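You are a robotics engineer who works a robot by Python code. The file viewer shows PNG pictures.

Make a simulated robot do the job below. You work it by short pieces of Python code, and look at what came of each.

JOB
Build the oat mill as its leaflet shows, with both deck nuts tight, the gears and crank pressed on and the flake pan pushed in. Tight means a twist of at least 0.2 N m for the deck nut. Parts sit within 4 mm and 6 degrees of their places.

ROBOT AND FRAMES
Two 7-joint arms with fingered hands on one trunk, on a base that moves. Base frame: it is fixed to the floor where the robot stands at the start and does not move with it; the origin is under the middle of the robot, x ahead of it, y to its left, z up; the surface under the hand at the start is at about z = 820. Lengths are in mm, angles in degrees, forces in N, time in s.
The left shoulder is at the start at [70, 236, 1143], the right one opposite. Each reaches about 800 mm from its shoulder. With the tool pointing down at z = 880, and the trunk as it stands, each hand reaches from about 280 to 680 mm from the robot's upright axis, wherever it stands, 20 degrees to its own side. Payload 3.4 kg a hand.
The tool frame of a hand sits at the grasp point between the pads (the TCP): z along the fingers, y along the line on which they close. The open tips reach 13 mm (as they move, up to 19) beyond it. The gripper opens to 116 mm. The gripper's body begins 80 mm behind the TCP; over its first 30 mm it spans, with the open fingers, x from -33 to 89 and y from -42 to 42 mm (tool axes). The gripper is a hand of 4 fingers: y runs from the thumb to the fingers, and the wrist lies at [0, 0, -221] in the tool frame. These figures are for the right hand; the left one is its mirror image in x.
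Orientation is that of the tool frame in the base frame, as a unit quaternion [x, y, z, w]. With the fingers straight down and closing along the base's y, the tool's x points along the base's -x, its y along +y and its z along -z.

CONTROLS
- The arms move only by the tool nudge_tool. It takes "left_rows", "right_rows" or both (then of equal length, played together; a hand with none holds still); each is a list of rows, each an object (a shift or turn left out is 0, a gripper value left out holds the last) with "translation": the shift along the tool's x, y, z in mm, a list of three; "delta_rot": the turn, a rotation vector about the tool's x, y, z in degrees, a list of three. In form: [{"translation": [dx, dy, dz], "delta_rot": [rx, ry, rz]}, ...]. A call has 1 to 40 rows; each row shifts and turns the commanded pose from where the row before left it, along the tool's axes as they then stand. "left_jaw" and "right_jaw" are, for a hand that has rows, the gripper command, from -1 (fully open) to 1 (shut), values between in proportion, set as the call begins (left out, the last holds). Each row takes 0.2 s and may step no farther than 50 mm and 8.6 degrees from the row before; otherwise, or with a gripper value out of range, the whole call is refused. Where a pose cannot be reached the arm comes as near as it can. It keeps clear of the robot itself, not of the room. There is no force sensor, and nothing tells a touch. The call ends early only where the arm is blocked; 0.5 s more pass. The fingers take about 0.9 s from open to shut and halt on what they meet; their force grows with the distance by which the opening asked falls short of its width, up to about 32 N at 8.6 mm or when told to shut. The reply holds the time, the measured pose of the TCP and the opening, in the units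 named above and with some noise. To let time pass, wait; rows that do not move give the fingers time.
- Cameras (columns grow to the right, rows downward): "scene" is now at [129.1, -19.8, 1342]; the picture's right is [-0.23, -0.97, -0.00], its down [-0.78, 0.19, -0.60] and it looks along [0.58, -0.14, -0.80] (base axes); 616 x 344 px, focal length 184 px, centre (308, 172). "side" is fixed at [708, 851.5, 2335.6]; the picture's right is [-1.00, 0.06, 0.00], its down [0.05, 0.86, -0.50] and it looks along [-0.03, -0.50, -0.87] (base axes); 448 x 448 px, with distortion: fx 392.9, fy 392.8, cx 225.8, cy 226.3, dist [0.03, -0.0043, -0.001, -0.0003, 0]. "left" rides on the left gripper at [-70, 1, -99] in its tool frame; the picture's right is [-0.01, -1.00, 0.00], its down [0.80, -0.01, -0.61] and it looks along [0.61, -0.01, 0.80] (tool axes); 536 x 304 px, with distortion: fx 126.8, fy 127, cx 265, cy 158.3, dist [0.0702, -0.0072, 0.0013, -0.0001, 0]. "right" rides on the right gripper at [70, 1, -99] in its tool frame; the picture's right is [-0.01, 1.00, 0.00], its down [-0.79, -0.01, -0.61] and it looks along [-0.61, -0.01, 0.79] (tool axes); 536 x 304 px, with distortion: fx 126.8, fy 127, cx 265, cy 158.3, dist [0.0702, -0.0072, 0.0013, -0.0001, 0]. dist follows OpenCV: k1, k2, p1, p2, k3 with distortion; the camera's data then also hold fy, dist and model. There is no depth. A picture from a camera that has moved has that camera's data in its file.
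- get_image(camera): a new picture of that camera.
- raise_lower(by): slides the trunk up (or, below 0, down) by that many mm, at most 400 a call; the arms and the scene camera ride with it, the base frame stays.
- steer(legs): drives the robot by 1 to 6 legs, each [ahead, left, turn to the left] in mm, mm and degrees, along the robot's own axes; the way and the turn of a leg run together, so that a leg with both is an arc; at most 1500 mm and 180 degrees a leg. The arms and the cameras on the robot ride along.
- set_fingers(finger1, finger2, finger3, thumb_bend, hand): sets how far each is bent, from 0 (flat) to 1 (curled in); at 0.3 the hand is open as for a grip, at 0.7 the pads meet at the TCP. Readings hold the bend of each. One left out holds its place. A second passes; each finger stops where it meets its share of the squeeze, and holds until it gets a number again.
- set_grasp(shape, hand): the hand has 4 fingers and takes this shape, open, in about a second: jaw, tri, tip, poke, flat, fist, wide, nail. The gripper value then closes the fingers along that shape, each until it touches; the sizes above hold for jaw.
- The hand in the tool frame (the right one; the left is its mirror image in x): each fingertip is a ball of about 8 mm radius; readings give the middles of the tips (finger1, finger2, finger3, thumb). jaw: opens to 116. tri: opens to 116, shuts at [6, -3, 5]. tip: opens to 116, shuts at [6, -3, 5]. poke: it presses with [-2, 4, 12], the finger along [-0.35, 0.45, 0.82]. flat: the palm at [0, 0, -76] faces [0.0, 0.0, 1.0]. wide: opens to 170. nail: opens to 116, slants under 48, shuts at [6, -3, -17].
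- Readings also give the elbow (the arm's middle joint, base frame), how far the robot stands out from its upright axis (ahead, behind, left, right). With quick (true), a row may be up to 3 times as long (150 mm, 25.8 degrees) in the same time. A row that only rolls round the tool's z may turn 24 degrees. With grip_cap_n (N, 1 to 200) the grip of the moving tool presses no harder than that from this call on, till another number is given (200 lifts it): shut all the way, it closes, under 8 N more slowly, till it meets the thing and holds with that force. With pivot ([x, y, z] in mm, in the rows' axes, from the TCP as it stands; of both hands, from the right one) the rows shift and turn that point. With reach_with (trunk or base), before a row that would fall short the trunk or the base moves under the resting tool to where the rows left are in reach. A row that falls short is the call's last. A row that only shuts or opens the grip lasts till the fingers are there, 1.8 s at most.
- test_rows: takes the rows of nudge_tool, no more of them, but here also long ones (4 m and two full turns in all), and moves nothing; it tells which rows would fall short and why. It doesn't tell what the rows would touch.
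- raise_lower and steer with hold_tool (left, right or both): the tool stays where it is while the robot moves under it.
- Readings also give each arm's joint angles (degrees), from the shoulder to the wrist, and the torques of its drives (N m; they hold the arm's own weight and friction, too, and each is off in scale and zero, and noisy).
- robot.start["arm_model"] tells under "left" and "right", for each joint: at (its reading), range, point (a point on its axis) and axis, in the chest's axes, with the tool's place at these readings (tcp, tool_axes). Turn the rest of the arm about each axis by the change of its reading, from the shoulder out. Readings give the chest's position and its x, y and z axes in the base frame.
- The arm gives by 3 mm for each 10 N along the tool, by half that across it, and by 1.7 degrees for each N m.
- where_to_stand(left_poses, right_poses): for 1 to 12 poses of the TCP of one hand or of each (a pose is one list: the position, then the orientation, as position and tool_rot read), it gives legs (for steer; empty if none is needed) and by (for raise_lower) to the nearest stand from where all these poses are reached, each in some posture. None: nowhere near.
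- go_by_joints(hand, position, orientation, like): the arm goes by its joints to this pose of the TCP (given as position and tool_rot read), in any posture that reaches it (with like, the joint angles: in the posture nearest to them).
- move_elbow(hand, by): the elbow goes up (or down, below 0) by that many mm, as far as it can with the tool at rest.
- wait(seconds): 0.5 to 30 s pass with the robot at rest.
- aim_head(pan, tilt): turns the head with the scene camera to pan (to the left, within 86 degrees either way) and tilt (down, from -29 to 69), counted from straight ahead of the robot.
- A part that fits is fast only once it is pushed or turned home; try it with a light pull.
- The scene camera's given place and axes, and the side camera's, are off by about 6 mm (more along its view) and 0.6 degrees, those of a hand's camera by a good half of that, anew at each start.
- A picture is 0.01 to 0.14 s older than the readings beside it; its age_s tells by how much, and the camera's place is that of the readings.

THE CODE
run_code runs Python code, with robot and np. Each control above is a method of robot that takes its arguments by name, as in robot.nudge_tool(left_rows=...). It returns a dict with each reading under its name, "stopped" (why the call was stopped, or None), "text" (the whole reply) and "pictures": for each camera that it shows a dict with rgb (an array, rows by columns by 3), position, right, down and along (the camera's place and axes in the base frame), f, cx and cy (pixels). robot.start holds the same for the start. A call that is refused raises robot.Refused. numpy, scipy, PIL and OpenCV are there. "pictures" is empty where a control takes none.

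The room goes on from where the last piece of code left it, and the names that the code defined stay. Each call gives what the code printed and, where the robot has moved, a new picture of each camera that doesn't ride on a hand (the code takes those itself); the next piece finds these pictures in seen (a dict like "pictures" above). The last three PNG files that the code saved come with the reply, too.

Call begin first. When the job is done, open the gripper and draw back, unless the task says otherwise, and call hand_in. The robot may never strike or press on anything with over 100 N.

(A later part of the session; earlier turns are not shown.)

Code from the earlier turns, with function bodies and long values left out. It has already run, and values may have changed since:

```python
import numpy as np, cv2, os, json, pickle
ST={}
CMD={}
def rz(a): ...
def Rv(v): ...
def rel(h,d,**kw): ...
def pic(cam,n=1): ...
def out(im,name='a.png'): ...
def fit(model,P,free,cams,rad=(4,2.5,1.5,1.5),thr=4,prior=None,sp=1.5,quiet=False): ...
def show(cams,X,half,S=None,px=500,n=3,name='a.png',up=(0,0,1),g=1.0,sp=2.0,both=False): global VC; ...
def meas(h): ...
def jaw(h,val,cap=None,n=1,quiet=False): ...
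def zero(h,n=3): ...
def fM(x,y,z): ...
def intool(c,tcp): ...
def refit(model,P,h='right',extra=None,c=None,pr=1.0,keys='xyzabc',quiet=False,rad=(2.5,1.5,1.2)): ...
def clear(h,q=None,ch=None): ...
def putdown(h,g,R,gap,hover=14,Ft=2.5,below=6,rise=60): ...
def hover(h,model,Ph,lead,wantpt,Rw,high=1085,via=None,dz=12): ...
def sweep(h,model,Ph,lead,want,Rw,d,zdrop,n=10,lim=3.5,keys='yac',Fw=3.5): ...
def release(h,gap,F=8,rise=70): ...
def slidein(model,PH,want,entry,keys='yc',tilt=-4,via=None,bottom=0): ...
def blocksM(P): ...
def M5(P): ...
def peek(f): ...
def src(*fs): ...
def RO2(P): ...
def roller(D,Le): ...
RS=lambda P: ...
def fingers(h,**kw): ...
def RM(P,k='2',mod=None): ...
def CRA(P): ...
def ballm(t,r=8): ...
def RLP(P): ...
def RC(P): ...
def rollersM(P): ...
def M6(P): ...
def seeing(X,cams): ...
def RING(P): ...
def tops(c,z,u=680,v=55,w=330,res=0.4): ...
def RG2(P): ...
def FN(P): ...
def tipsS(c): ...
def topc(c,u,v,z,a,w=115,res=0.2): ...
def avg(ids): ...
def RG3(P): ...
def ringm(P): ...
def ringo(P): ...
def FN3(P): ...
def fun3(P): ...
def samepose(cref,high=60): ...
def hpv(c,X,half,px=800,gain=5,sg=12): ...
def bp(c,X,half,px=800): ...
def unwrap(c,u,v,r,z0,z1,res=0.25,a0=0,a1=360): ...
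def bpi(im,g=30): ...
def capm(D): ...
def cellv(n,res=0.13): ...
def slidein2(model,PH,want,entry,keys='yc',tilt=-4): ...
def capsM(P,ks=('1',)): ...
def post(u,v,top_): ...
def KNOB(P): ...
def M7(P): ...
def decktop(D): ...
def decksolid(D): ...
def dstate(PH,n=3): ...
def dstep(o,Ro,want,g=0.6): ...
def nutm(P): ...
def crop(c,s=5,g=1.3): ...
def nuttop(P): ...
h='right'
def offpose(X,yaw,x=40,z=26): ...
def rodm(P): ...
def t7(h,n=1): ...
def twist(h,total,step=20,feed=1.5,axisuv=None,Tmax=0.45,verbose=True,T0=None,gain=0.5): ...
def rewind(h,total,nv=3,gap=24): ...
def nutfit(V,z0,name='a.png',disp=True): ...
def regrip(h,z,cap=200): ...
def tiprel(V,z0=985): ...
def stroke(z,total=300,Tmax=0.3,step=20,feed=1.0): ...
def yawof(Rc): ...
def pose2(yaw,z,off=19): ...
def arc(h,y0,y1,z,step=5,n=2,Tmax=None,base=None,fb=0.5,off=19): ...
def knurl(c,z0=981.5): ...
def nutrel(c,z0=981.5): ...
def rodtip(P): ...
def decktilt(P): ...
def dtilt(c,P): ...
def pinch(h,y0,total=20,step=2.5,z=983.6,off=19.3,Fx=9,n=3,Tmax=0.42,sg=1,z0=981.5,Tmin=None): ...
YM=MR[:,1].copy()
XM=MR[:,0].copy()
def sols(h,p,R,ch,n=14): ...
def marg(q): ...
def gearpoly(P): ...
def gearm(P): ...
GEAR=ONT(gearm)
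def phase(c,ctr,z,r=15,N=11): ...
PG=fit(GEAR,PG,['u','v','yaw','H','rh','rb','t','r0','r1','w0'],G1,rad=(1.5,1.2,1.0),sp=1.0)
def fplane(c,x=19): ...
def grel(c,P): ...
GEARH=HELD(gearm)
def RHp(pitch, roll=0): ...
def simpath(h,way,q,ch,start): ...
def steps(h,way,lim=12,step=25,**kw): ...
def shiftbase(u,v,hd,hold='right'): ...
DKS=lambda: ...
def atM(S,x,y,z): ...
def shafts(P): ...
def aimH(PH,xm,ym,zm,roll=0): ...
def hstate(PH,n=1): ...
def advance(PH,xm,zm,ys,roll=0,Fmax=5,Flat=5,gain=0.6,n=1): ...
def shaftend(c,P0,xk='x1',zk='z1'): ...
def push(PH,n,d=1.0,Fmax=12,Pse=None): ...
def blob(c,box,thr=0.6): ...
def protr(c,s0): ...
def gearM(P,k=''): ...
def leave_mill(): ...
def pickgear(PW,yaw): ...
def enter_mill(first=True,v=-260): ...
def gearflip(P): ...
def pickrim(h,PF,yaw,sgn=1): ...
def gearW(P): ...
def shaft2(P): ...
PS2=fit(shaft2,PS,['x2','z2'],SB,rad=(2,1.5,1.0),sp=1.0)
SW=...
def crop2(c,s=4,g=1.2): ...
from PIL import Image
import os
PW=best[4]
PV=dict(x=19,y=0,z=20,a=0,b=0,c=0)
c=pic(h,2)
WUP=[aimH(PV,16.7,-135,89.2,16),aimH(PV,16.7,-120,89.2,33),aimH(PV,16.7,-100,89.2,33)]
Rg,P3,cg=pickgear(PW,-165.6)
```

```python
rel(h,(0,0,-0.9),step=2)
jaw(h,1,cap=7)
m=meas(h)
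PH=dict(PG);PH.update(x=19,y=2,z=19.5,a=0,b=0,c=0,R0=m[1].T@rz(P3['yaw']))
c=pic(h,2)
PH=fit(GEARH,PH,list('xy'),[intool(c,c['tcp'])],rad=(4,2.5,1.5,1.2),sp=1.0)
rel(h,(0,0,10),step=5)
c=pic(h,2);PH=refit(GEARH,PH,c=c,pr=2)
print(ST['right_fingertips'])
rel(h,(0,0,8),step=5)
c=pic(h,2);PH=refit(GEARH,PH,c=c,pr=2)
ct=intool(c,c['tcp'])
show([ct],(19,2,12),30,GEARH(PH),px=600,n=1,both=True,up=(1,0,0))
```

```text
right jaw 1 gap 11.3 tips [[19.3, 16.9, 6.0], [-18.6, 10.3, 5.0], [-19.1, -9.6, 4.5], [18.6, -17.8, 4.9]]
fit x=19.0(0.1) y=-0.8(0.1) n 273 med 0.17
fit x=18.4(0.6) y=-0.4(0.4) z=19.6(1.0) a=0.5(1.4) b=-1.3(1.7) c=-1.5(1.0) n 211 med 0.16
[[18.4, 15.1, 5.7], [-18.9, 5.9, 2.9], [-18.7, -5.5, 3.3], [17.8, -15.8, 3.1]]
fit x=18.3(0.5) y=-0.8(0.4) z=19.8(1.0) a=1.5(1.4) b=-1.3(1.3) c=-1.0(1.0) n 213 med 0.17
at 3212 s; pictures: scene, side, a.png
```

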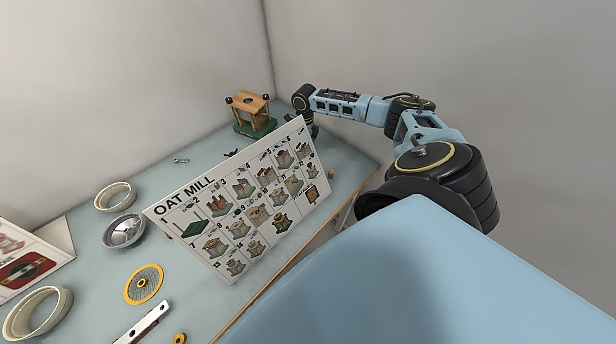

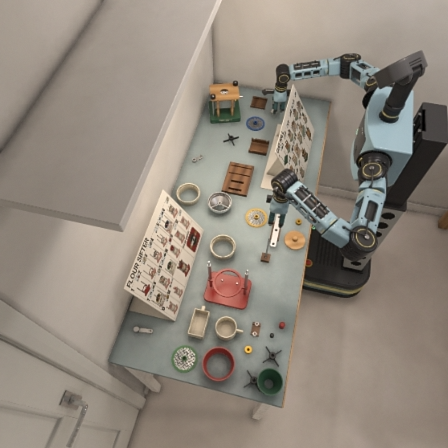

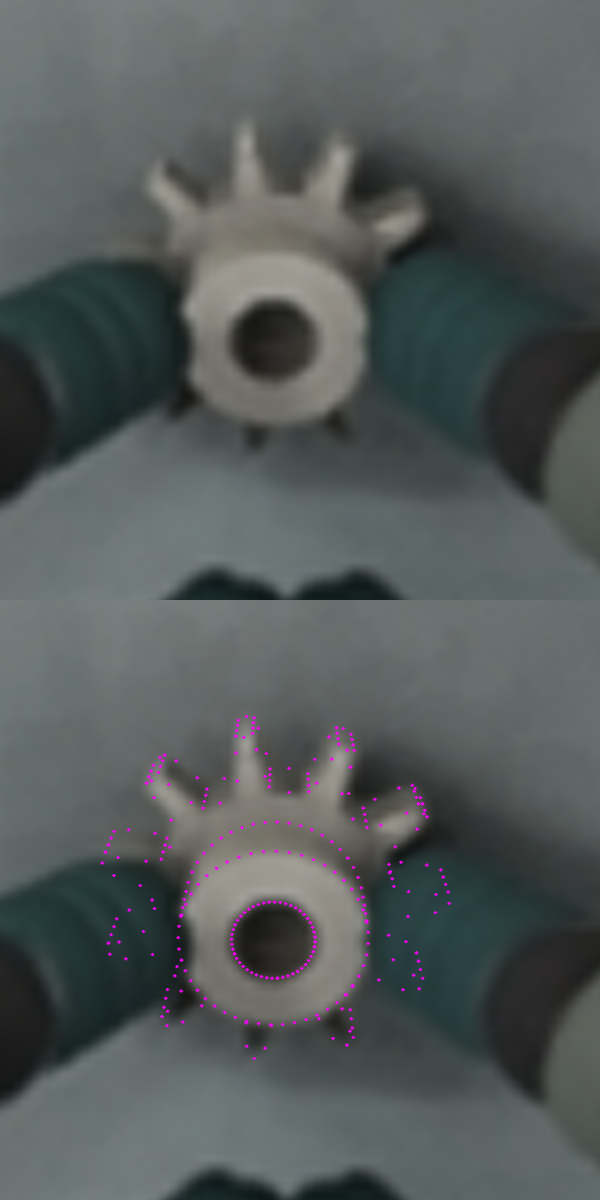

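```python
steps(h,SW[::-1],lim=8,step=18)
c=pic(h,1);PH=refit(GEARH,PH,c=c,pr=2)
way=[aimH(PH,16.7,-135,89.2,16),aimH(PH,16.7,-120,89.2,33),aimH(PH,16.4,-100,88.9,33)]
steps(h,way,lim=8,step=18)
c=pic(h,2);PH=refit(GEARH,PH,c=c,pr=2);print(ST['right_fingertips'])
Q2=fit(shaft2,PS2,['x2','z2'],[c],rad=(2,1.2,1.0),sp=1.0)
ct=intool(c,c['tcp'])
show([ct],(19,0,12),40,GEARH(PH),px=700,n=1,both=True,up=(1,0,0),g=1.4)
print(hstate(PH))
```

```text
[48.7, 62.3, -51.5, 81.4, 72.1, -88.0, 84.8] {'up': 199, 'el': 183, 'fore': 46, 'hand': 55, 'cam': 153, 'wall': 45} el [ 244. -607. 1140.]
[44.7, 70.3, -48.3, 87.9, 78.2, -69.9, 83.4] {'up': 238, 'el': 223, 'fore': 69, 'hand': 60, 'cam': 141, 'wall': 27} el [ 213. -631. 1156.]
[36.3, 75.6, -45.0, 92.3, 83.1, -46.7, 81.4] {'up': 262, 'el': 250, 'fore': 68, 'hand': 59, 'cam': 134, 'wall': 17} el [ 189. -636. 1166.]
[26.0, 78.3, -43.3, 92.9, 95.2, -21.1, 69.5] {'up': 275, 'el': 265, 'fore': 75, 'hand': 66, 'cam': 123, 'wall': 13} el [ 175. -641. 1167.]
[-0.3, 61.2, -12.7, 87.7, 127.5, -14.9, 19.7] {'up': 254, 'el': 239, 'fore': 80, 'hand': 75, 'cam': 115, 'wall': 40} el [ 148. -614. 1087.]
[2.0, 30.9, 8.9, 72.4, 132.7, -36.2, -15.3] {'up': 179, 'el': 164, 'fore': 60, 'hand': 88, 'cam': 121, 'wall': 54} el [ 160. -521.  996.]
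fit x=20.1(0.4) y=-0.7(0.4) z=20.3(1.1) a=0.4(1.7) b=3.4(1.2) c=-7.9(1.3) n 209 med 0.19
[5.4, 36.8, 2.2, 68.5, 137.1, -34.4, 2.1] {'up': 179, 'el': 163, 'fore': 72, 'hand': 103, 'cam': 158, 'wall': 41} el [ 169. -542. 1011.]
[8.4, 37.1, -0.7, 66.5, 137.7, -34.4, 18.3] {'up': 171, 'el': 155, 'fore': 66, 'hand': 102, 'cam': 180, 'wall': 45} el [ 178. -543. 1014.]
[12.8, 35.5, -2.8, 63.3, 136.3, -34.2, 18.6] {'up': 154, 'el': 139, 'fore': 54, 'hand': 102, 'cam': 186, 'wall': 55} el [ 198. -534. 1013.]
fit x=20.2(0.4) y=-0.5(0.3) z=20.3(1.1) a=0.5(1.2) b=3.4(1.2) c=-8.8(1.1) n 205 med 0.17
[[19.3, 13.2, 5.7], [-20.0, 5.6, 4.2], [-19.3, -5.6, 3.7], [18.6, -15.2, 4.3]]
fit x2=17.6(0.3) z2=88.6(0.4) n 120 med 0.18
(array([  15.09, -101.21,   88.92]), array([ 3.33, -0.07, -2.61]))
at 3224 s; pictures: scene, side, a.png
```

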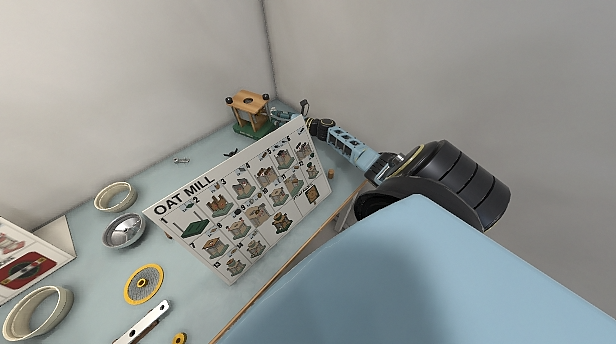

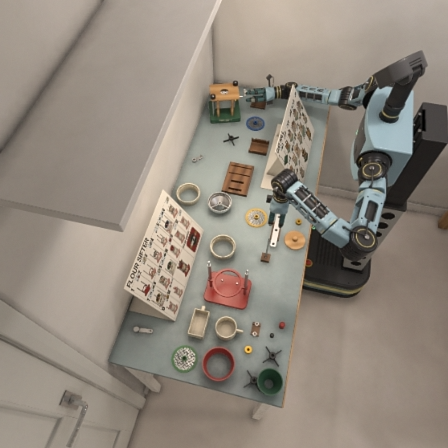

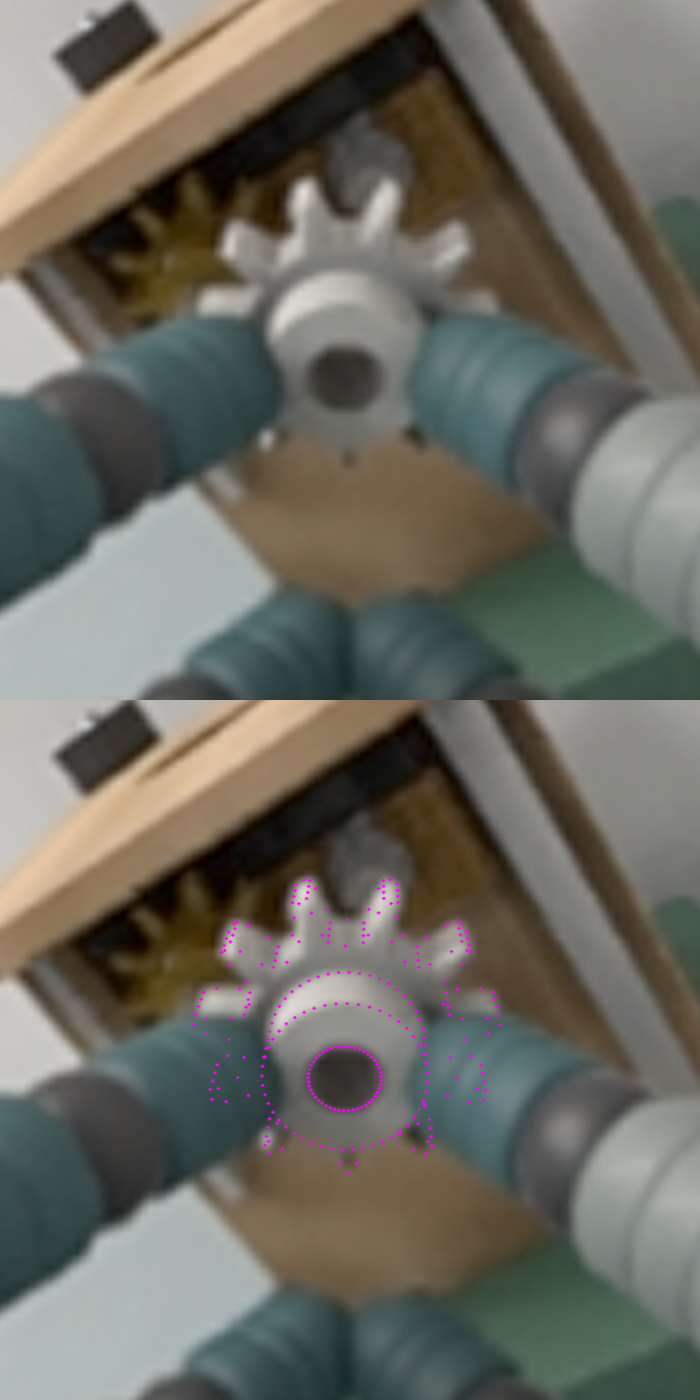

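```python
advance(PH,16.5,88.9,[-90,-80,-73,-68,-66],roll=41,Fmax=30,Flat=30,gain=0.6)
c=pic(h,2);PH=refit(GEARH,PH,c=c,pr=2)
zero(h)
ok=advance(PH,16.5,88.9,[-65,-63.5,-62,-60.5,-59,-57.5],roll=41,Fmax=4.5,Flat=4,gain=0.5,n=2)
c=pic(h,2);PH1=refit(GEARH,PH,c=c,pr=2);print(ST['right_fingertips'])
ct=intool(c,c['tcp'])
show([ct],(19,0,12),40,GEARH(PH1),px=700,n=1,both=True,up=(1,0,0),g=1.4)
```

```text
y -90 front [ 15.11 -90.39  89.71] F [ 2.89 -1.74 -2.46] cmd 1.6
y -80 front [ 15.81 -79.34  89.25] F [ 2.69 -4.23 -1.67] cmd 1.0
y -73 front [ 17.13 -72.27  88.25] F [ 2.93 -3.95 -1.83] cmd 0.4
y -68 front [ 15.9  -68.84  89.78] F [ 3.06 -4.01 -1.92] cmd 1.2
y -66 front [ 16.89 -65.81  88.48] F [ 2.58 -5.27 -1.57] cmd 1.0
fit x=20.4(0.5) y=-0.5(0.3) z=20.0(1.0) a=0.9(1.2) b=3.2(1.2) c=-8.7(1.0) n 209 med 0.14
y -65 front [ 16.45 -65.33  89.  ] F [ 0.01 -0.18 -0.12] cmd 1.3
y -63.5 front [ 16.56 -62.61  88.88] F [ 0.12 -0.01 -0.05] cmd 0.2
y -62 front [ 16.64 -62.87  89.21] F [0.07 0.27 0.02] cmd 1.3
y -60.5 front [ 16.26 -60.36  87.76] F [ 0.14  0.24 -0.21] cmd 1.1
y -59 front [ 16.81 -60.09  88.88] F [ 0.16  0.19 -0.03] cmd 2.3
y -57.5 front [ 15.72 -56.93  88.26] F [ 0.55 -0.88  0.34] cmd 1.5
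fit x=20.6(0.5) y=-0.2(0.4) z=19.8(1.0) a=2.3(1.4) b=4.1(1.3) c=-8.9(1.0) n 204 med 0.11
[[18.6, 14.2, 5.6], [-20.0, 5.6, 4.2], [-19.3, -5.6, 3.7], [18.2, -14.3, 3.6]]
at 3236 s; pictures: scene, side, a.png
```

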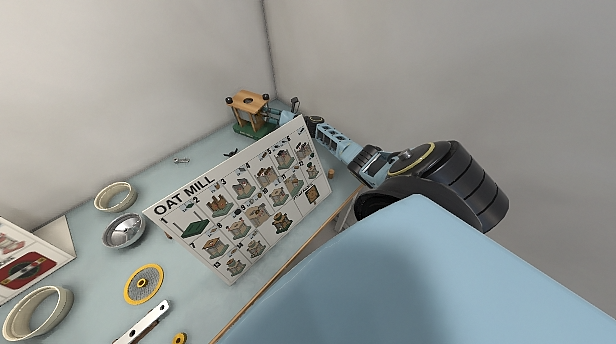

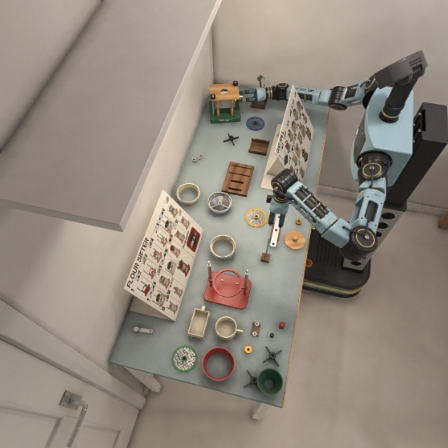

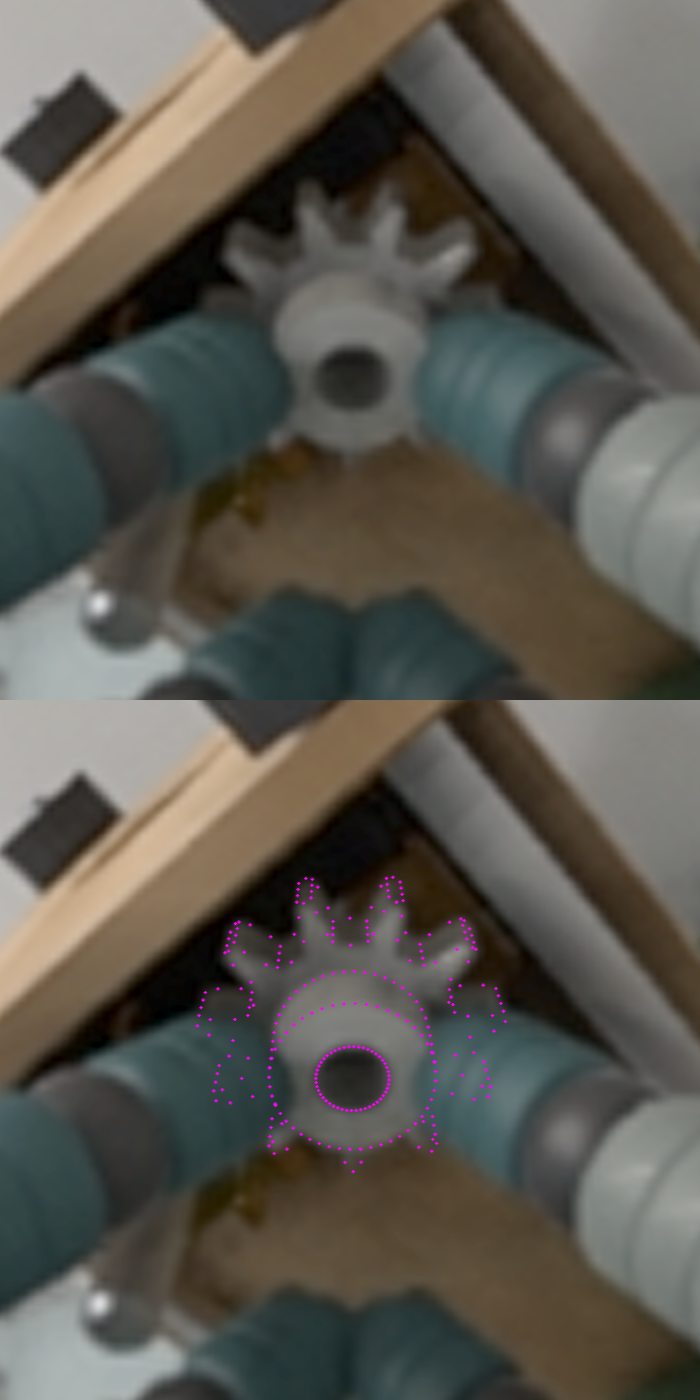

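```python
ok=advance(PH,16.5,88.9,[-56,-54.5,-53],roll=41,Fmax=5,Flat=4,gain=0.4,n=2)
c=pic(h,2);PH1=refit(GEARH,PH1,c=c,pr=2);print(ST['right_fingertips'],hstate(PH1))
ct=intool(c,c['tcp'])
show([ct],(19,0,12),40,GEARH(PH1),px=700,n=1,both=True,up=(1,0,0),g=1.6)
```

```text
y -56 front [ 16.58 -54.91  88.46] F [ 0.14 -0.22 -0.08] cmd 0.7
y -54.5 front [ 16.09 -54.49  88.51] F [ 0.03 -1.55  0.12] cmd 0.2
y -53 front [ 15.92 -54.    89.54] F [ 0.14 -1.23 -0.2 ] cmd 1.2
fit x=20.5(0.5) y=-0.4(0.3) z=19.8(1.0) a=2.1(1.1) b=3.4(1.3) c=-8.9(0.8) n 200 med 0.12
[[18.6, 14.2, 5.6], [-20.0, 5.6, 4.2], [-19.3, -5.6, 3.7], [18.2, -15.3, 4.5]] (array([ 16.19, -54.17,  89.47]), array([ 0.12, -0.98, -0.21]))
at 3239 s; pictures: scene, side, a.png
```

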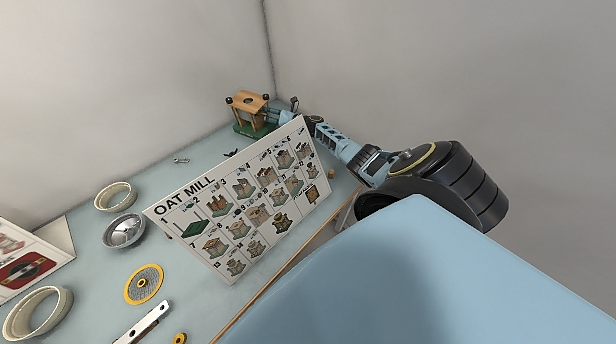

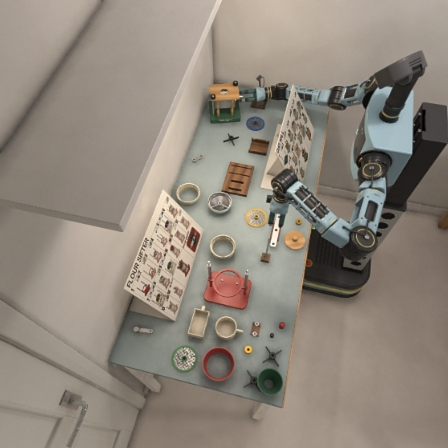

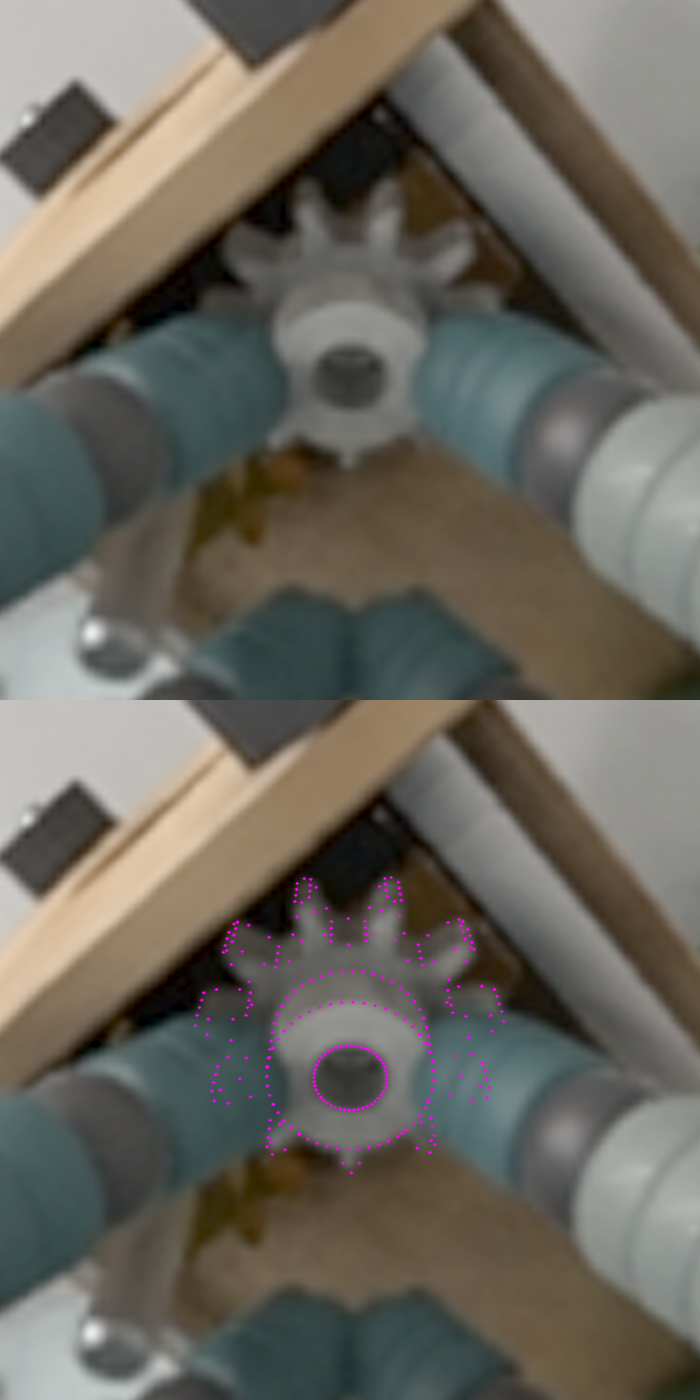

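```python
ok=advance(PH,16.5,88.9,[-52.5],roll=38,Fmax=5,Flat=4,gain=0.4,n=2)
ok=advance(PH,16.5,88.9,[-52,-51,-50],roll=34,Fmax=6,Flat=4,gain=0.4,n=2)
push(PH,8,d=1.0,Fmax=12)
c=pic(h,2);PH1=refit(GEARH,PH1,c=c,pr=2);print(ST['right_fingertips'],hstate(PH1),clear(h))
ct=intool(c,c['tcp'])
show([ct],(19,0,12),40,GEARH(PH1),px=700,n=1,both=True,up=(1,0,0),g=1.6)
```

```text
y -52.5 front [ 16.36 -52.76  88.95] F [ 0.15 -1.12  0.57] cmd 1.5
y -52 front [ 16.28 -51.49  89.95] F [ 1.01 -1.68 -0.46] cmd 0.8
y -51 front [ 15.37 -51.22  89.85] F [ 1.23 -2.38 -0.47] cmd 0.9
y -50 front [ 15.7  -49.68  88.98] F [ 0.76 -2.58  0.88] cmd 0.5
front [ 16.02 -48.48  88.84] F [ 0.18 -1.81  0.26] cmd 0.4 
front [ 16.54 -47.87  87.95] F [ 0.19 -2.7   1.79] cmd 0.2 
front [ 17.38 -47.25  87.68] F [-0.08 -4.05  2.85] cmd 1.1 
front [ 17.78 -47.3   88.5 ] F [-1.14 -7.6   1.99] cmd 2.1 
front [ 17.88 -47.23  88.47] F [-0.34 -6.53  1.11] cmd 3.1 
front [ 17.92 -47.08  88.54] F [-1.11 -9.91  1.4 ] cmd 3.9 
front [ 18.03 -47.47  87.83] F [ -2.4  -13.09   1.1 ] cmd 4.7 
limit
fit x=20.4(0.6) y=-1.5(0.3) z=19.0(1.2) a=1.7(1.4) b=1.6(1.3) c=-9.2(1.0) n 187 med 0.13
[[18.6, 13.1, 4.2], [-20.0, 5.6, 4.2], [-19.3, -5.6, 3.7], [17.7, -16.5, 4.0]] (array([ 17.02, -47.89,  88.29]), array([ -2.36, -13.02,   1.07])) {'up': 107, 'el': 91, 'fore': 21, 'hand': 118, 'cam': 217, 'wall': 71}
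at 3252 s; pictures: scene, side, a.png
```

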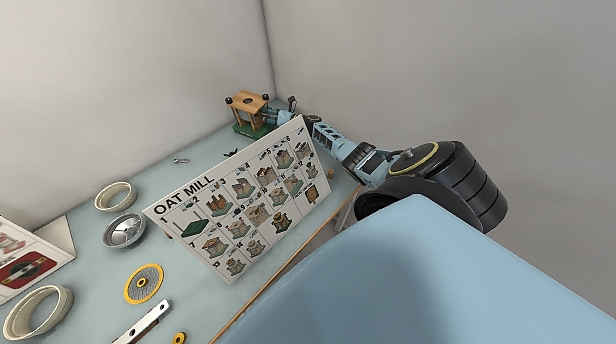

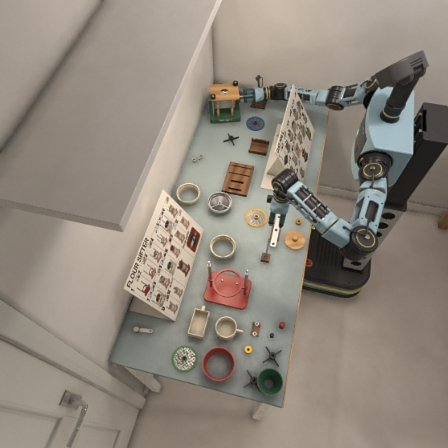

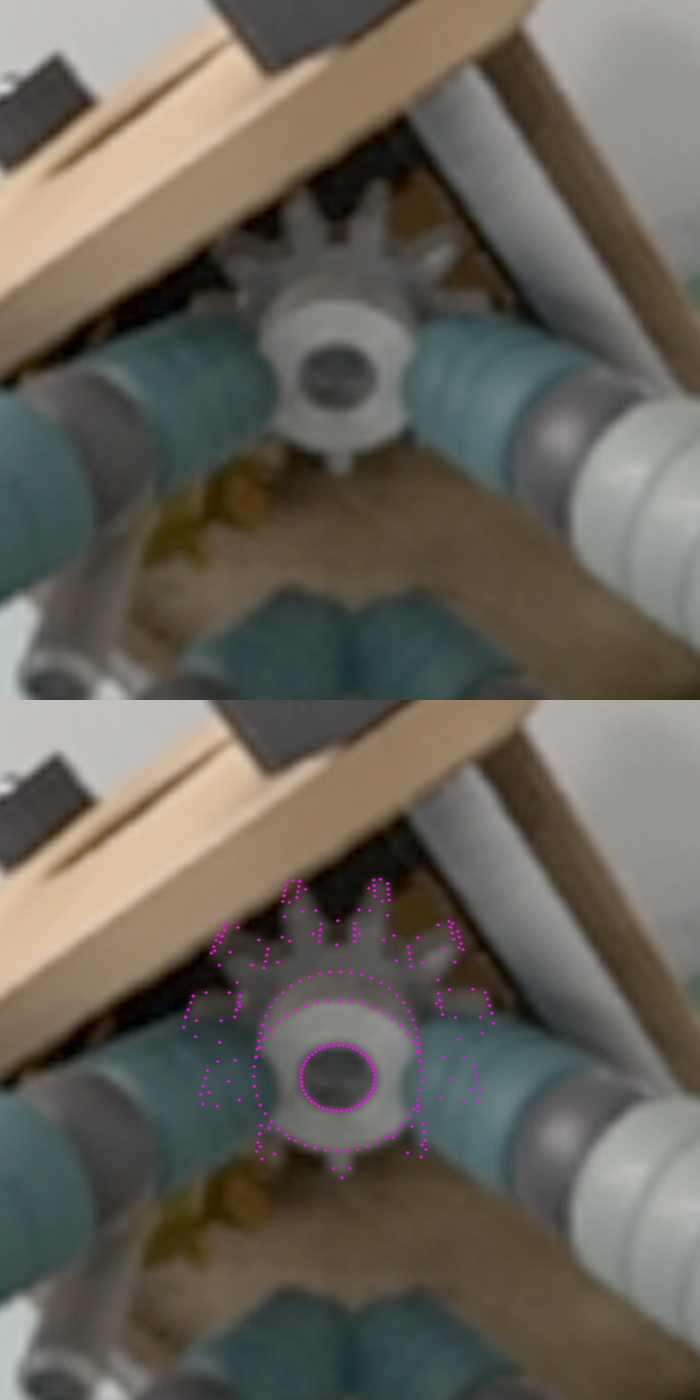

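```python
rel(h,-0.8*XM,step=2,tol=20)
push(PH,3,d=0.8,Fmax=15.5)
print('back')
for i in range(9):
    rel(h,-YM*0.9,step=3,tol=20);X,F=hstate(PH,3);print('front',X,'F',F,'cmd %.1f'%((CMD[h][0]-meas(h)[0])@YM))
    if F[1]>2.5 or X[1]<-49.8: break
c=pic(h,2);PH1=refit(GEARH,PH1,c=c,pr=2);print(hstate(PH1,2))
```

```text
front [ 17.76 -46.82  87.76] F [ -1.31 -14.12   1.48] cmd 5.3 
front [ 17.69 -46.71  87.78] F [ -0.85 -13.8    1.36] cmd 6.1 
front [ 17.65 -46.61  87.83] F [ -0.7  -13.71   1.3 ] cmd 6.8 
back
front [ 17.65 -46.61  87.83] F [ -0.83 -11.74   1.1 ] cmd 5.9
front [ 17.65 -46.54  87.78] F [ -1.31 -12.26   1.23] cmd 5.0
front [ 16.9  -46.91  88.82] F [-0.4  -8.69  1.29] cmd 4.5
front [ 16.71 -47.03  88.81] F [-0.28 -6.97  1.14] cmd 3.7
front [ 16.71 -47.05  89.02] F [ 0.01 -4.84  1.55] cmd 2.9
front [ 15.86 -46.63  88.72] F [ 0.82 -4.06  0.39] cmd 1.6
front [ 15.64 -46.81  88.77] F [ 0.43 -1.74 -0.15] cmd 0.5
front [ 15.65 -46.55  88.77] F [ 0.36 -1.18 -0.27] cmd -0.3
front [ 16.75 -48.45  88.63] F [-0.27 -0.53 -0.33] cmd 0.9
fit x=20.4(0.6) y=-0.3(0.4) z=19.4(1.2) a=1.1(1.4) b=1.6(1.2) c=-9.1(0.9) n 190 med 0.15
(array([ 16.92, -49.24,  88.63]), array([-0.39, -0.88, -0.38]))
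at 3271 s; pictures: scene, side
```

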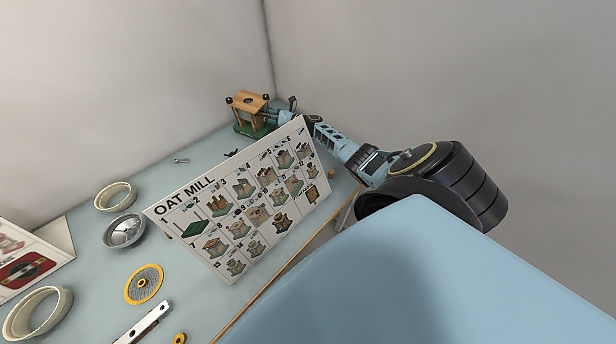

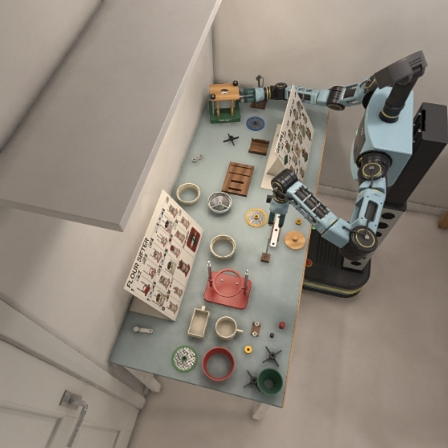

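```python
for i in range(5):
    rel(h,-YM*0.8,step=3,tol=20);X,F=hstate(PH,3);print('front',X,'F',F,'cmd %.1f'%((CMD[h][0]-meas(h)[0])@YM),'t4',ST['right_joint torques'])
    if F[1]>2.8 or X[1]<-52: break
c=pic(h,3);PH1=refit(GEARH,PH1,c=c,pr=2);print(hstate(PH1,2),ST['right_fingertips'])
ct=intool(c,c['tcp'])
show([ct],(19,0,12),40,GEARH(PH1),px=700,n=1,both=True,up=(1,0,0),g=1.6)
```

```text
front [ 17.31 -49.85  89.98] F [-0.5  -0.12 -1.13] cmd 1.0 t4 [11.44, 6.44, 3.25, 4.75, 0.61, -0.13, 0.0]
front [ 16.95 -49.57  89.23] F [-0.68 -0.73 -0.85] cmd 0.2 t4 [11.21, 6.62, 3.17, 4.9, 0.64, -0.18, -0.01]
front [ 16.99 -49.92  89.13] F [-0.75  0.56 -1.08] cmd -0.2 t4 [11.13, 6.87, 3.32, 4.65, 0.62, -0.13, -0.04]
front [ 16.67 -50.27  89.62] F [-0.62  1.39 -1.05] cmd -0.1 t4 [10.67, 6.96, 3.22, 4.62, 0.57, -0.12, -0.01]
front [ 17.29 -52.18  89.49] F [-0.26  2.35 -0.9 ] cmd 0.5 t4 [10.43, 7.09, 3.24, 4.52, 0.56, -0.22, -0.01]
fit x=20.1(0.6) y=-0.5(0.3) z=20.3(1.3) a=1.2(1.2) b=1.3(1.3) c=-9.0(0.9) n 192 med 0.14
(array([ 17.2 , -51.98,  89.22]), array([-0.28,  1.91, -0.73])) [[19.9, 13.9, 4.5], [-20.0, 5.6, 4.2], [-19.3, -5.6, 3.7], [17.6, -15.0, 3.1]]
at 3278 s; pictures: scene, side, a.png
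```

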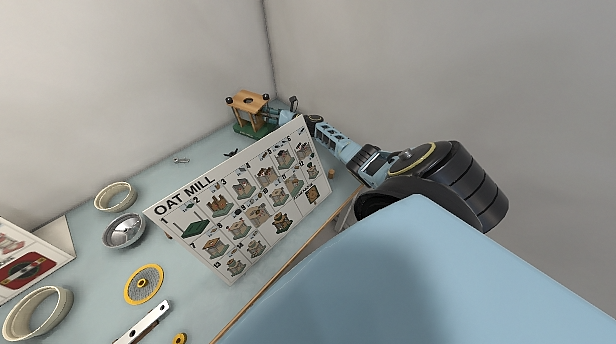

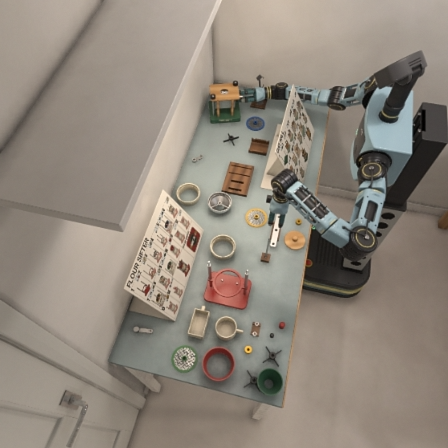

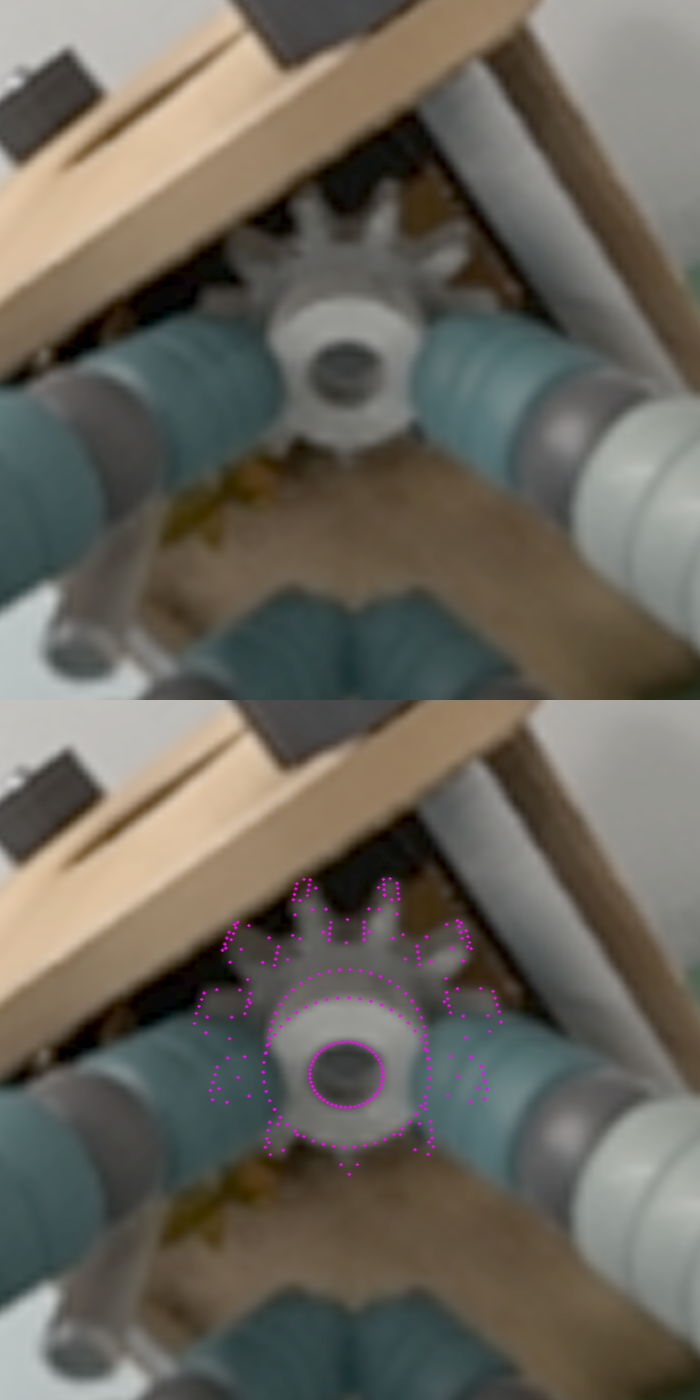

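```python
def bore(c,P,name=None):
    ct=intool(c,c['tcp']);X=np.array([P['x'],P['y'],P['z']])+Rv([P['a'],P['b'],P['c']])@P['R0']@np.array([0,0,16.6])
    show([ct],X,11,None,px=400,n=1,up=(1,0,0),g=1.8,name='t.png');im=np.array(Image.open('t.png').convert('RGB'));os.remove('t.png');return im
ims=[bore(c,PH1)]
for i in range(4):
    rel(h,-YM*0.8,step=3,tol=20);X,F=hstate(PH,3);print('front',X,'F',F,'cmd %.1f'%((CMD[h][0]-meas(h)[0])@YM))
    if F[1]>5 or X[1]<-55: break
c=pic(h,4);PH1=refit(GEARH,PH1,c=c,pr=2);print(hstate(PH1,2),ST['right_fingertips'])
ims.append(bore(c,PH1))
Image.fromarray(np.hstack(ims)).save('a.png')
```

```text
front [ 17.31 -52.38  89.49] F [-0.26  1.89 -0.71] cmd -0.2
front [ 16.72 -53.09  88.84] F [ 0.04  2.47 -0.34] cmd -0.2
front [ 17.04 -54.69  88.63] F [ 0.38  0.26 -0.48] cmd 1.7
front [ 18.22 -56.04  89.09] F [-0.13 -1.19 -0.89] cmd 1.5
fit x=18.9(0.8) y=-1.4(0.7) z=20.4(1.8) a=10.8(4.2) b=-4.1(3.1) c=-7.4(1.9) n 75 med 0.21
(array([ 17.01, -56.08,  88.35]), array([-0.04, -1.22, -0.91])) [[19.4, 7.0, 2.6], [-20.0, 5.6, 4.2], [-19.3, -5.6, 3.7], [18.3, -9.9, 3.0]]
at 3284 s; pictures: scene, side, a.png
```

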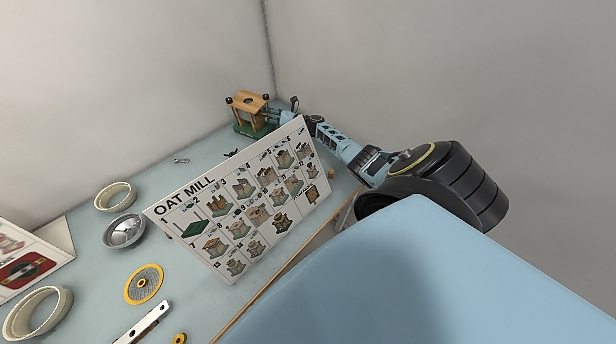

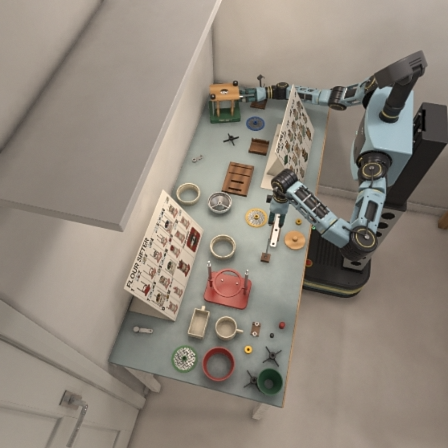

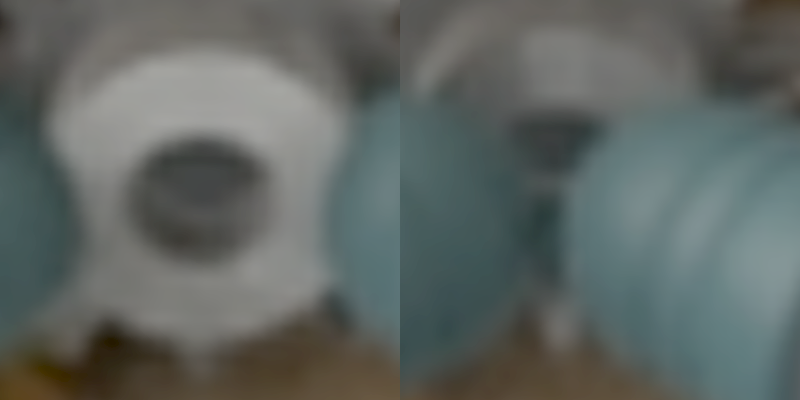

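```python
advance(PV,16.5,88.9,[-64,-80,-95],roll=33,Fmax=30,Flat=30,gain=0.3)
jaw(h,1,cap=200)
steps(h,[(np.array(fM(2,-118,62)),RHp(90,20))],lim=8,step=10)
c1=pic(h,4)
QB=fit(gearM,dict(x=-13.9,y=-48.5,z=89,ph=-2),['x','z','ph'],[c1],rad=(2,1.2,1.0),sp=1.0)
QW=fit(gearM,dict(x=16.5,y=-50,z=89,ph=5),['x','z','ph'],[c1],rad=(2,1.2,1.0),sp=1.0)
show([c1],fM(2,-60,89),42,gearM(QB)+gearM(QW),px=800,n=1,both=True,g=1.8)
```

```text
y -64 front [ 15.96 -62.57  89.35] F [ 0.44 -1.26  0.29] cmd 0.6
y -80 front [ 15.7  -80.67  89.21] F [ 0.95  2.55 -0.15] cmd 1.6
y -95 front [ 16.69 -94.01  89.54] F [ 0.68  2.66 -0.14] cmd 0.8
right jaw 1 gap 0.0 tips [[19.4, 4.2, 5.4], [-19.2, 5.1, 4.5], [-18.5, -4.1, 5.3], [18.3, -5.3, 2.7]]
[14.3, 28.6, 3.3, 58.5, 134.1, -38.1, -0.7] {'up': 137, 'el': 121, 'fore': 34, 'hand': 101, 'cam': 172, 'wall': 65} el [ 206. -507. 1001.]
fit x=-13.6(0.3) z=89.4(0.2) ph=-1.1(0.9) n 304 med 0.15
fit x=16.1(0.1) z=89.0(0.2) ph=6.1(0.7) n 484 med 0.18
at 3290 s; pictures: scene, side, a.png
```

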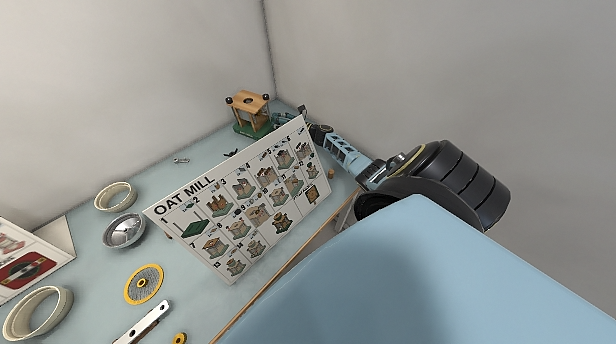

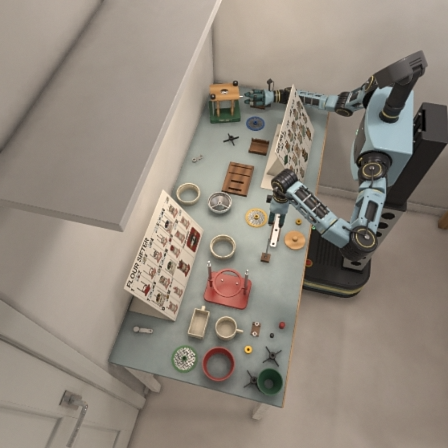

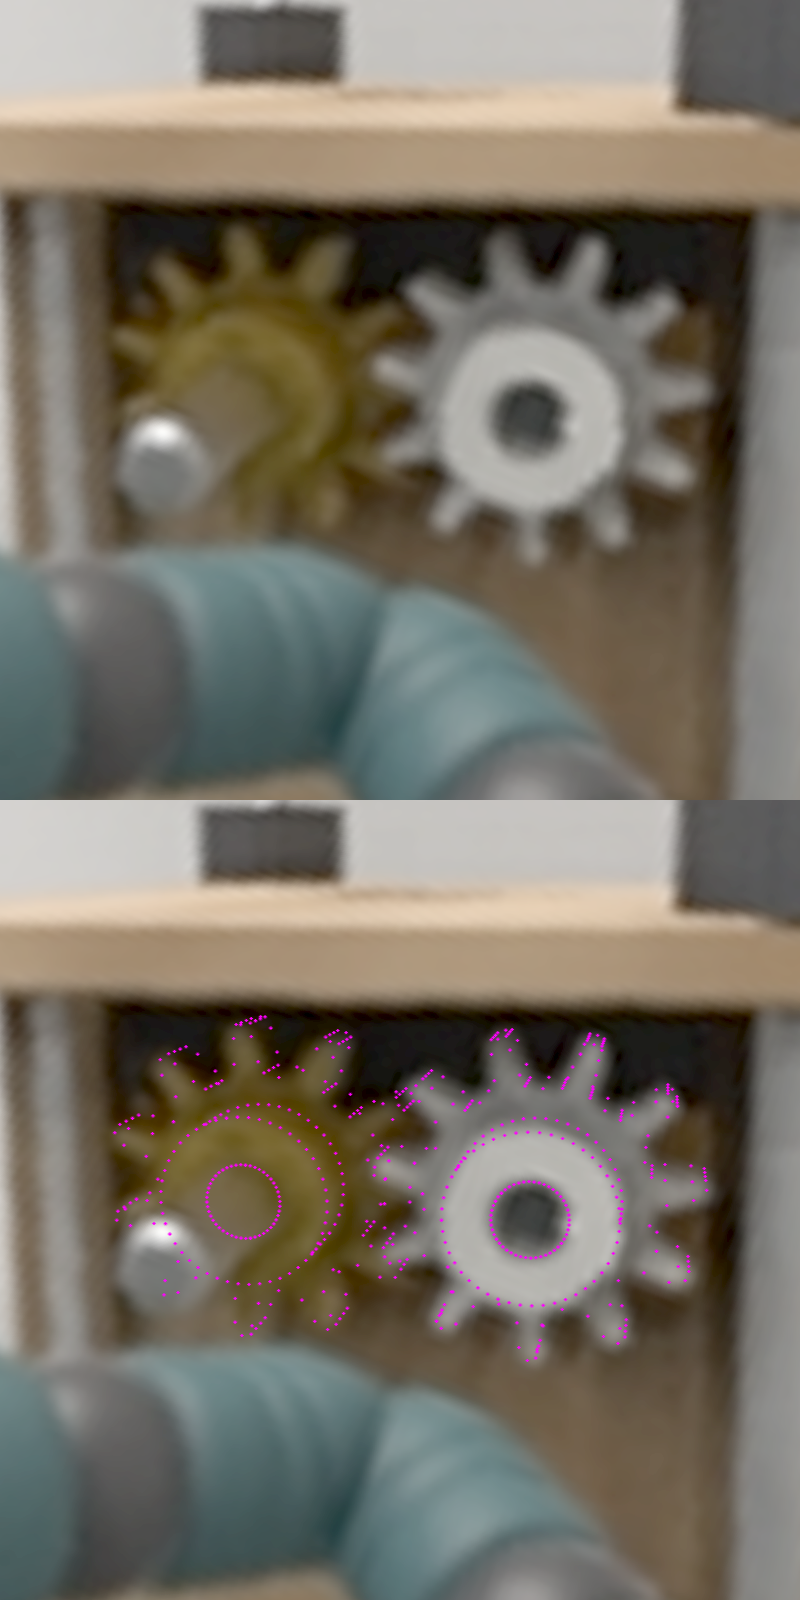

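```python
PT=dict(x=19,y=0,z=12.5,a=0,b=0,c=0)
steps(h,[aimH(PT,16.4,-100,89,33)],lim=8,step=10)
advance(PT,16.4,89,[-85,-76,-73],roll=33,Fmax=30,Flat=30,gain=0.6);zero(h)
advance(PT,16.4,89,[-71,-69,-67.5,-66],roll=33,Fmax=5,Flat=5,gain=0.4,n=2)
push(PT,12,d=1.0,Fmax=15)
c=pic(h,2);print(ST['right_fingertips'])
show([c],fM(10,-65,89),45,None,px=800,n=1,g=1.8)
```

```text
[15.4, 30.8, 0.5, 59.1, 135.8, -36.3, 13.8] {'up': 138, 'el': 122, 'fore': 38, 'hand': 102, 'cam': 189, 'wall': 63} el [ 213. -519. 1006.]
y -85 front [ 15.08 -84.6   88.03] F [ 0.7  -0.53  0.07] cmd -0.2
y -76 front [ 16.24 -76.12  87.93] F [ 0.58 -2.03  0.29] cmd -0.1
y -73 front [ 15.52 -74.61  88.46] F [ 0.34 -2.17  0.75] cmd 1.6
y -71 front [ 16.41 -69.99  89.34] F [-0.03 -0.67 -0.14] cmd 0.7
y -69 front [ 17.63 -68.05  89.53] F [ 0.01 -0.56 -0.45] cmd -0.2
y -67.5 front [ 15.8  -67.56  88.47] F [ 0.36 -2.11  0.53] cmd -0.2
y -66 front [ 16.68 -65.69  88.16] F [-0.02 -2.79 -0.13] cmd -0.6
front [ 18.14 -65.31  89.52] F [ 0.61 -2.93 -0.79] cmd 0.1 
front [ 18.01 -65.25  89.45] F [ 0.33 -5.75 -0.7 ] cmd 0.9 
front [ 17.51 -64.59  89.09] F [ 0.62 -7.78  0.09] cmd 1.2 
front [ 17.47 -64.49  89.07] F [ 0.58 -7.81  0.26] cmd 2.2 
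front [ 17.28 -65.01  89.5 ] F [ -0.52 -11.08   0.51] cmd 3.1 
front [ 17.52 -64.23  89.46] F [ -0.81 -13.64  -0.33] cmd 3.8 
front [ 18.51 -63.5   89.2 ] F [  0.26 -14.77   0.87] cmd 4.1 
front [ 18.53 -63.34  89.11] F [  0.11 -14.71  -0.07] cmd 5.9 
front [ 18.26 -64.08  88.71] F [ -0.75 -17.94   0.87] cmd 6.8 
limit
[[18.8, 3.6, 4.2], [-19.2, 5.1, 4.5], [-18.5, -4.1, 5.3], [19.1, -5.6, 2.8]]
at 3309 s; pictures: scene, side, a.png
```

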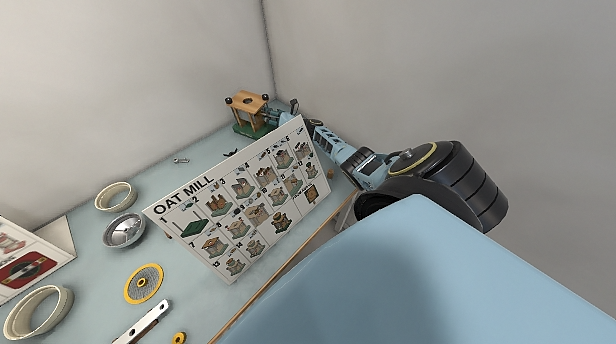

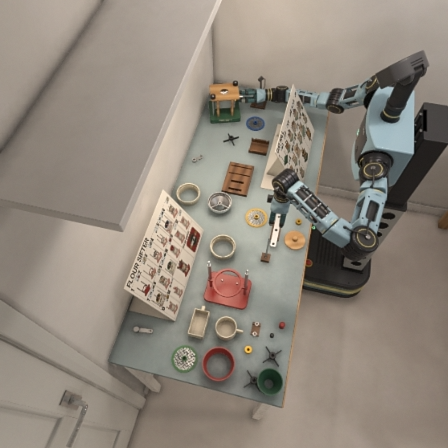

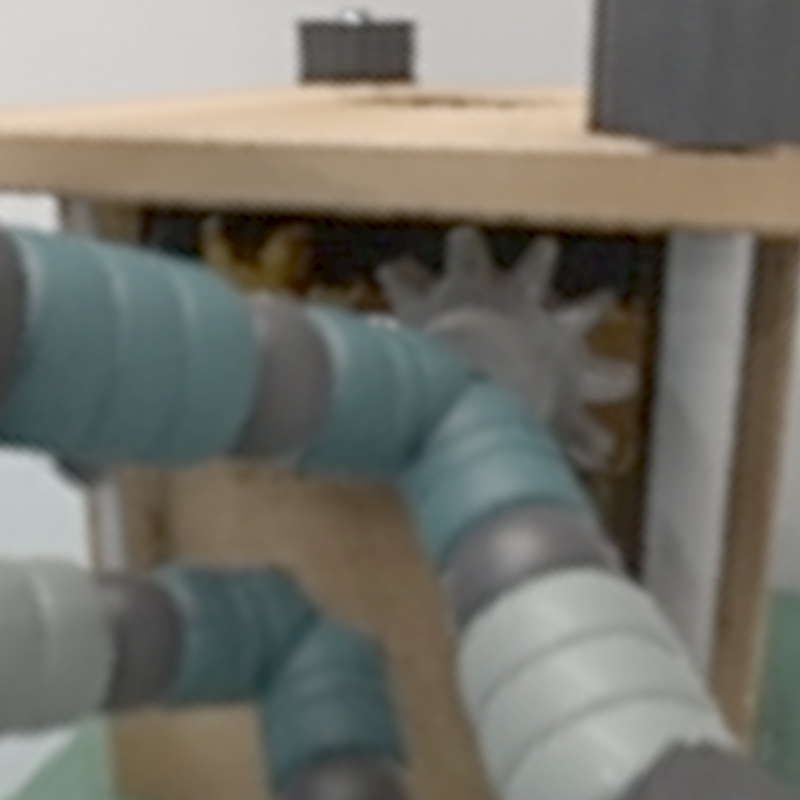

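```python
rel(h,-YM*12,step=5,tol=20)
advance(PT,16.4,89,[-90,-105],roll=33,Fmax=30,Flat=30,gain=0.3)
steps(h,[(np.array(fM(20,-118,58)),RHp(90,45))],lim=8,step=10)
c1=pic(h,4)
steps(h,[(np.array(fM(0,-122,56)),RHp(90,-25))],lim=8,step=10)
c2=pic(h,4)
QB=fit(gearM,QB,['x','y','z','ph'],[c1,c2],rad=(2,1.2,1.0),sp=1.0)
QW=fit(gearM,QW,['x','y','z','ph'],[c1,c2],rad=(2,1.2,1.0),sp=1.0)
QS=fit(shafts,PS2,['x1','y1','z1'],[c1,c2],rad=(2,1.2,1.0),sp=1.0)
show([c1,c2],fM(2,-60,89),48,gearM(QB)+gearM(QW),px=700,n=2,both=True,g=1.8)
out(np.hstack([np.array(cellv(n)) for n in (10,11)]),'b.png')
out(np.hstack([np.array(cellv(n)) for n in (12,13,14)]),'c.png')
```

```text
y -90 front [ 17.24 -90.31  88.76] F [ 0.1   3.36 -0.66] cmd -0.5
y -105 front [  15.11 -104.89   90.09] F [ 0.73  5.25 -0.83] cmd -0.7
[19.0, 31.1, -0.4, 50.2, 139.4, -41.3, 20.5] {'up': 130, 'el': 115, 'fore': 44, 'hand': 119, 'cam': 217, 'wall': 46} el [ 226. -518. 1011.]
[14.0, 24.3, 10.1, 58.4, 124.9, -41.2, -43.1] {'up': 133, 'el': 118, 'fore': 27, 'hand': 97, 'cam': 130, 'wall': 67} el [ 208. -495.  993.]
fit x=-13.4(0.2) y=-46.8(0.6) z=89.0(0.2) ph=1.9(0.7) n 640 med 0.14
fit x=17.0(0.1) y=-46.9(0.4) z=88.9(0.1) ph=2.1(0.5) n 855 med 0.16
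fit x1=-13.4(0.3) y1=-94.0(1.6) z1=89.6(0.3) n 337 med 0.24
at 3316 s; pictures: scene, side, a.png, b.png, c.png
```

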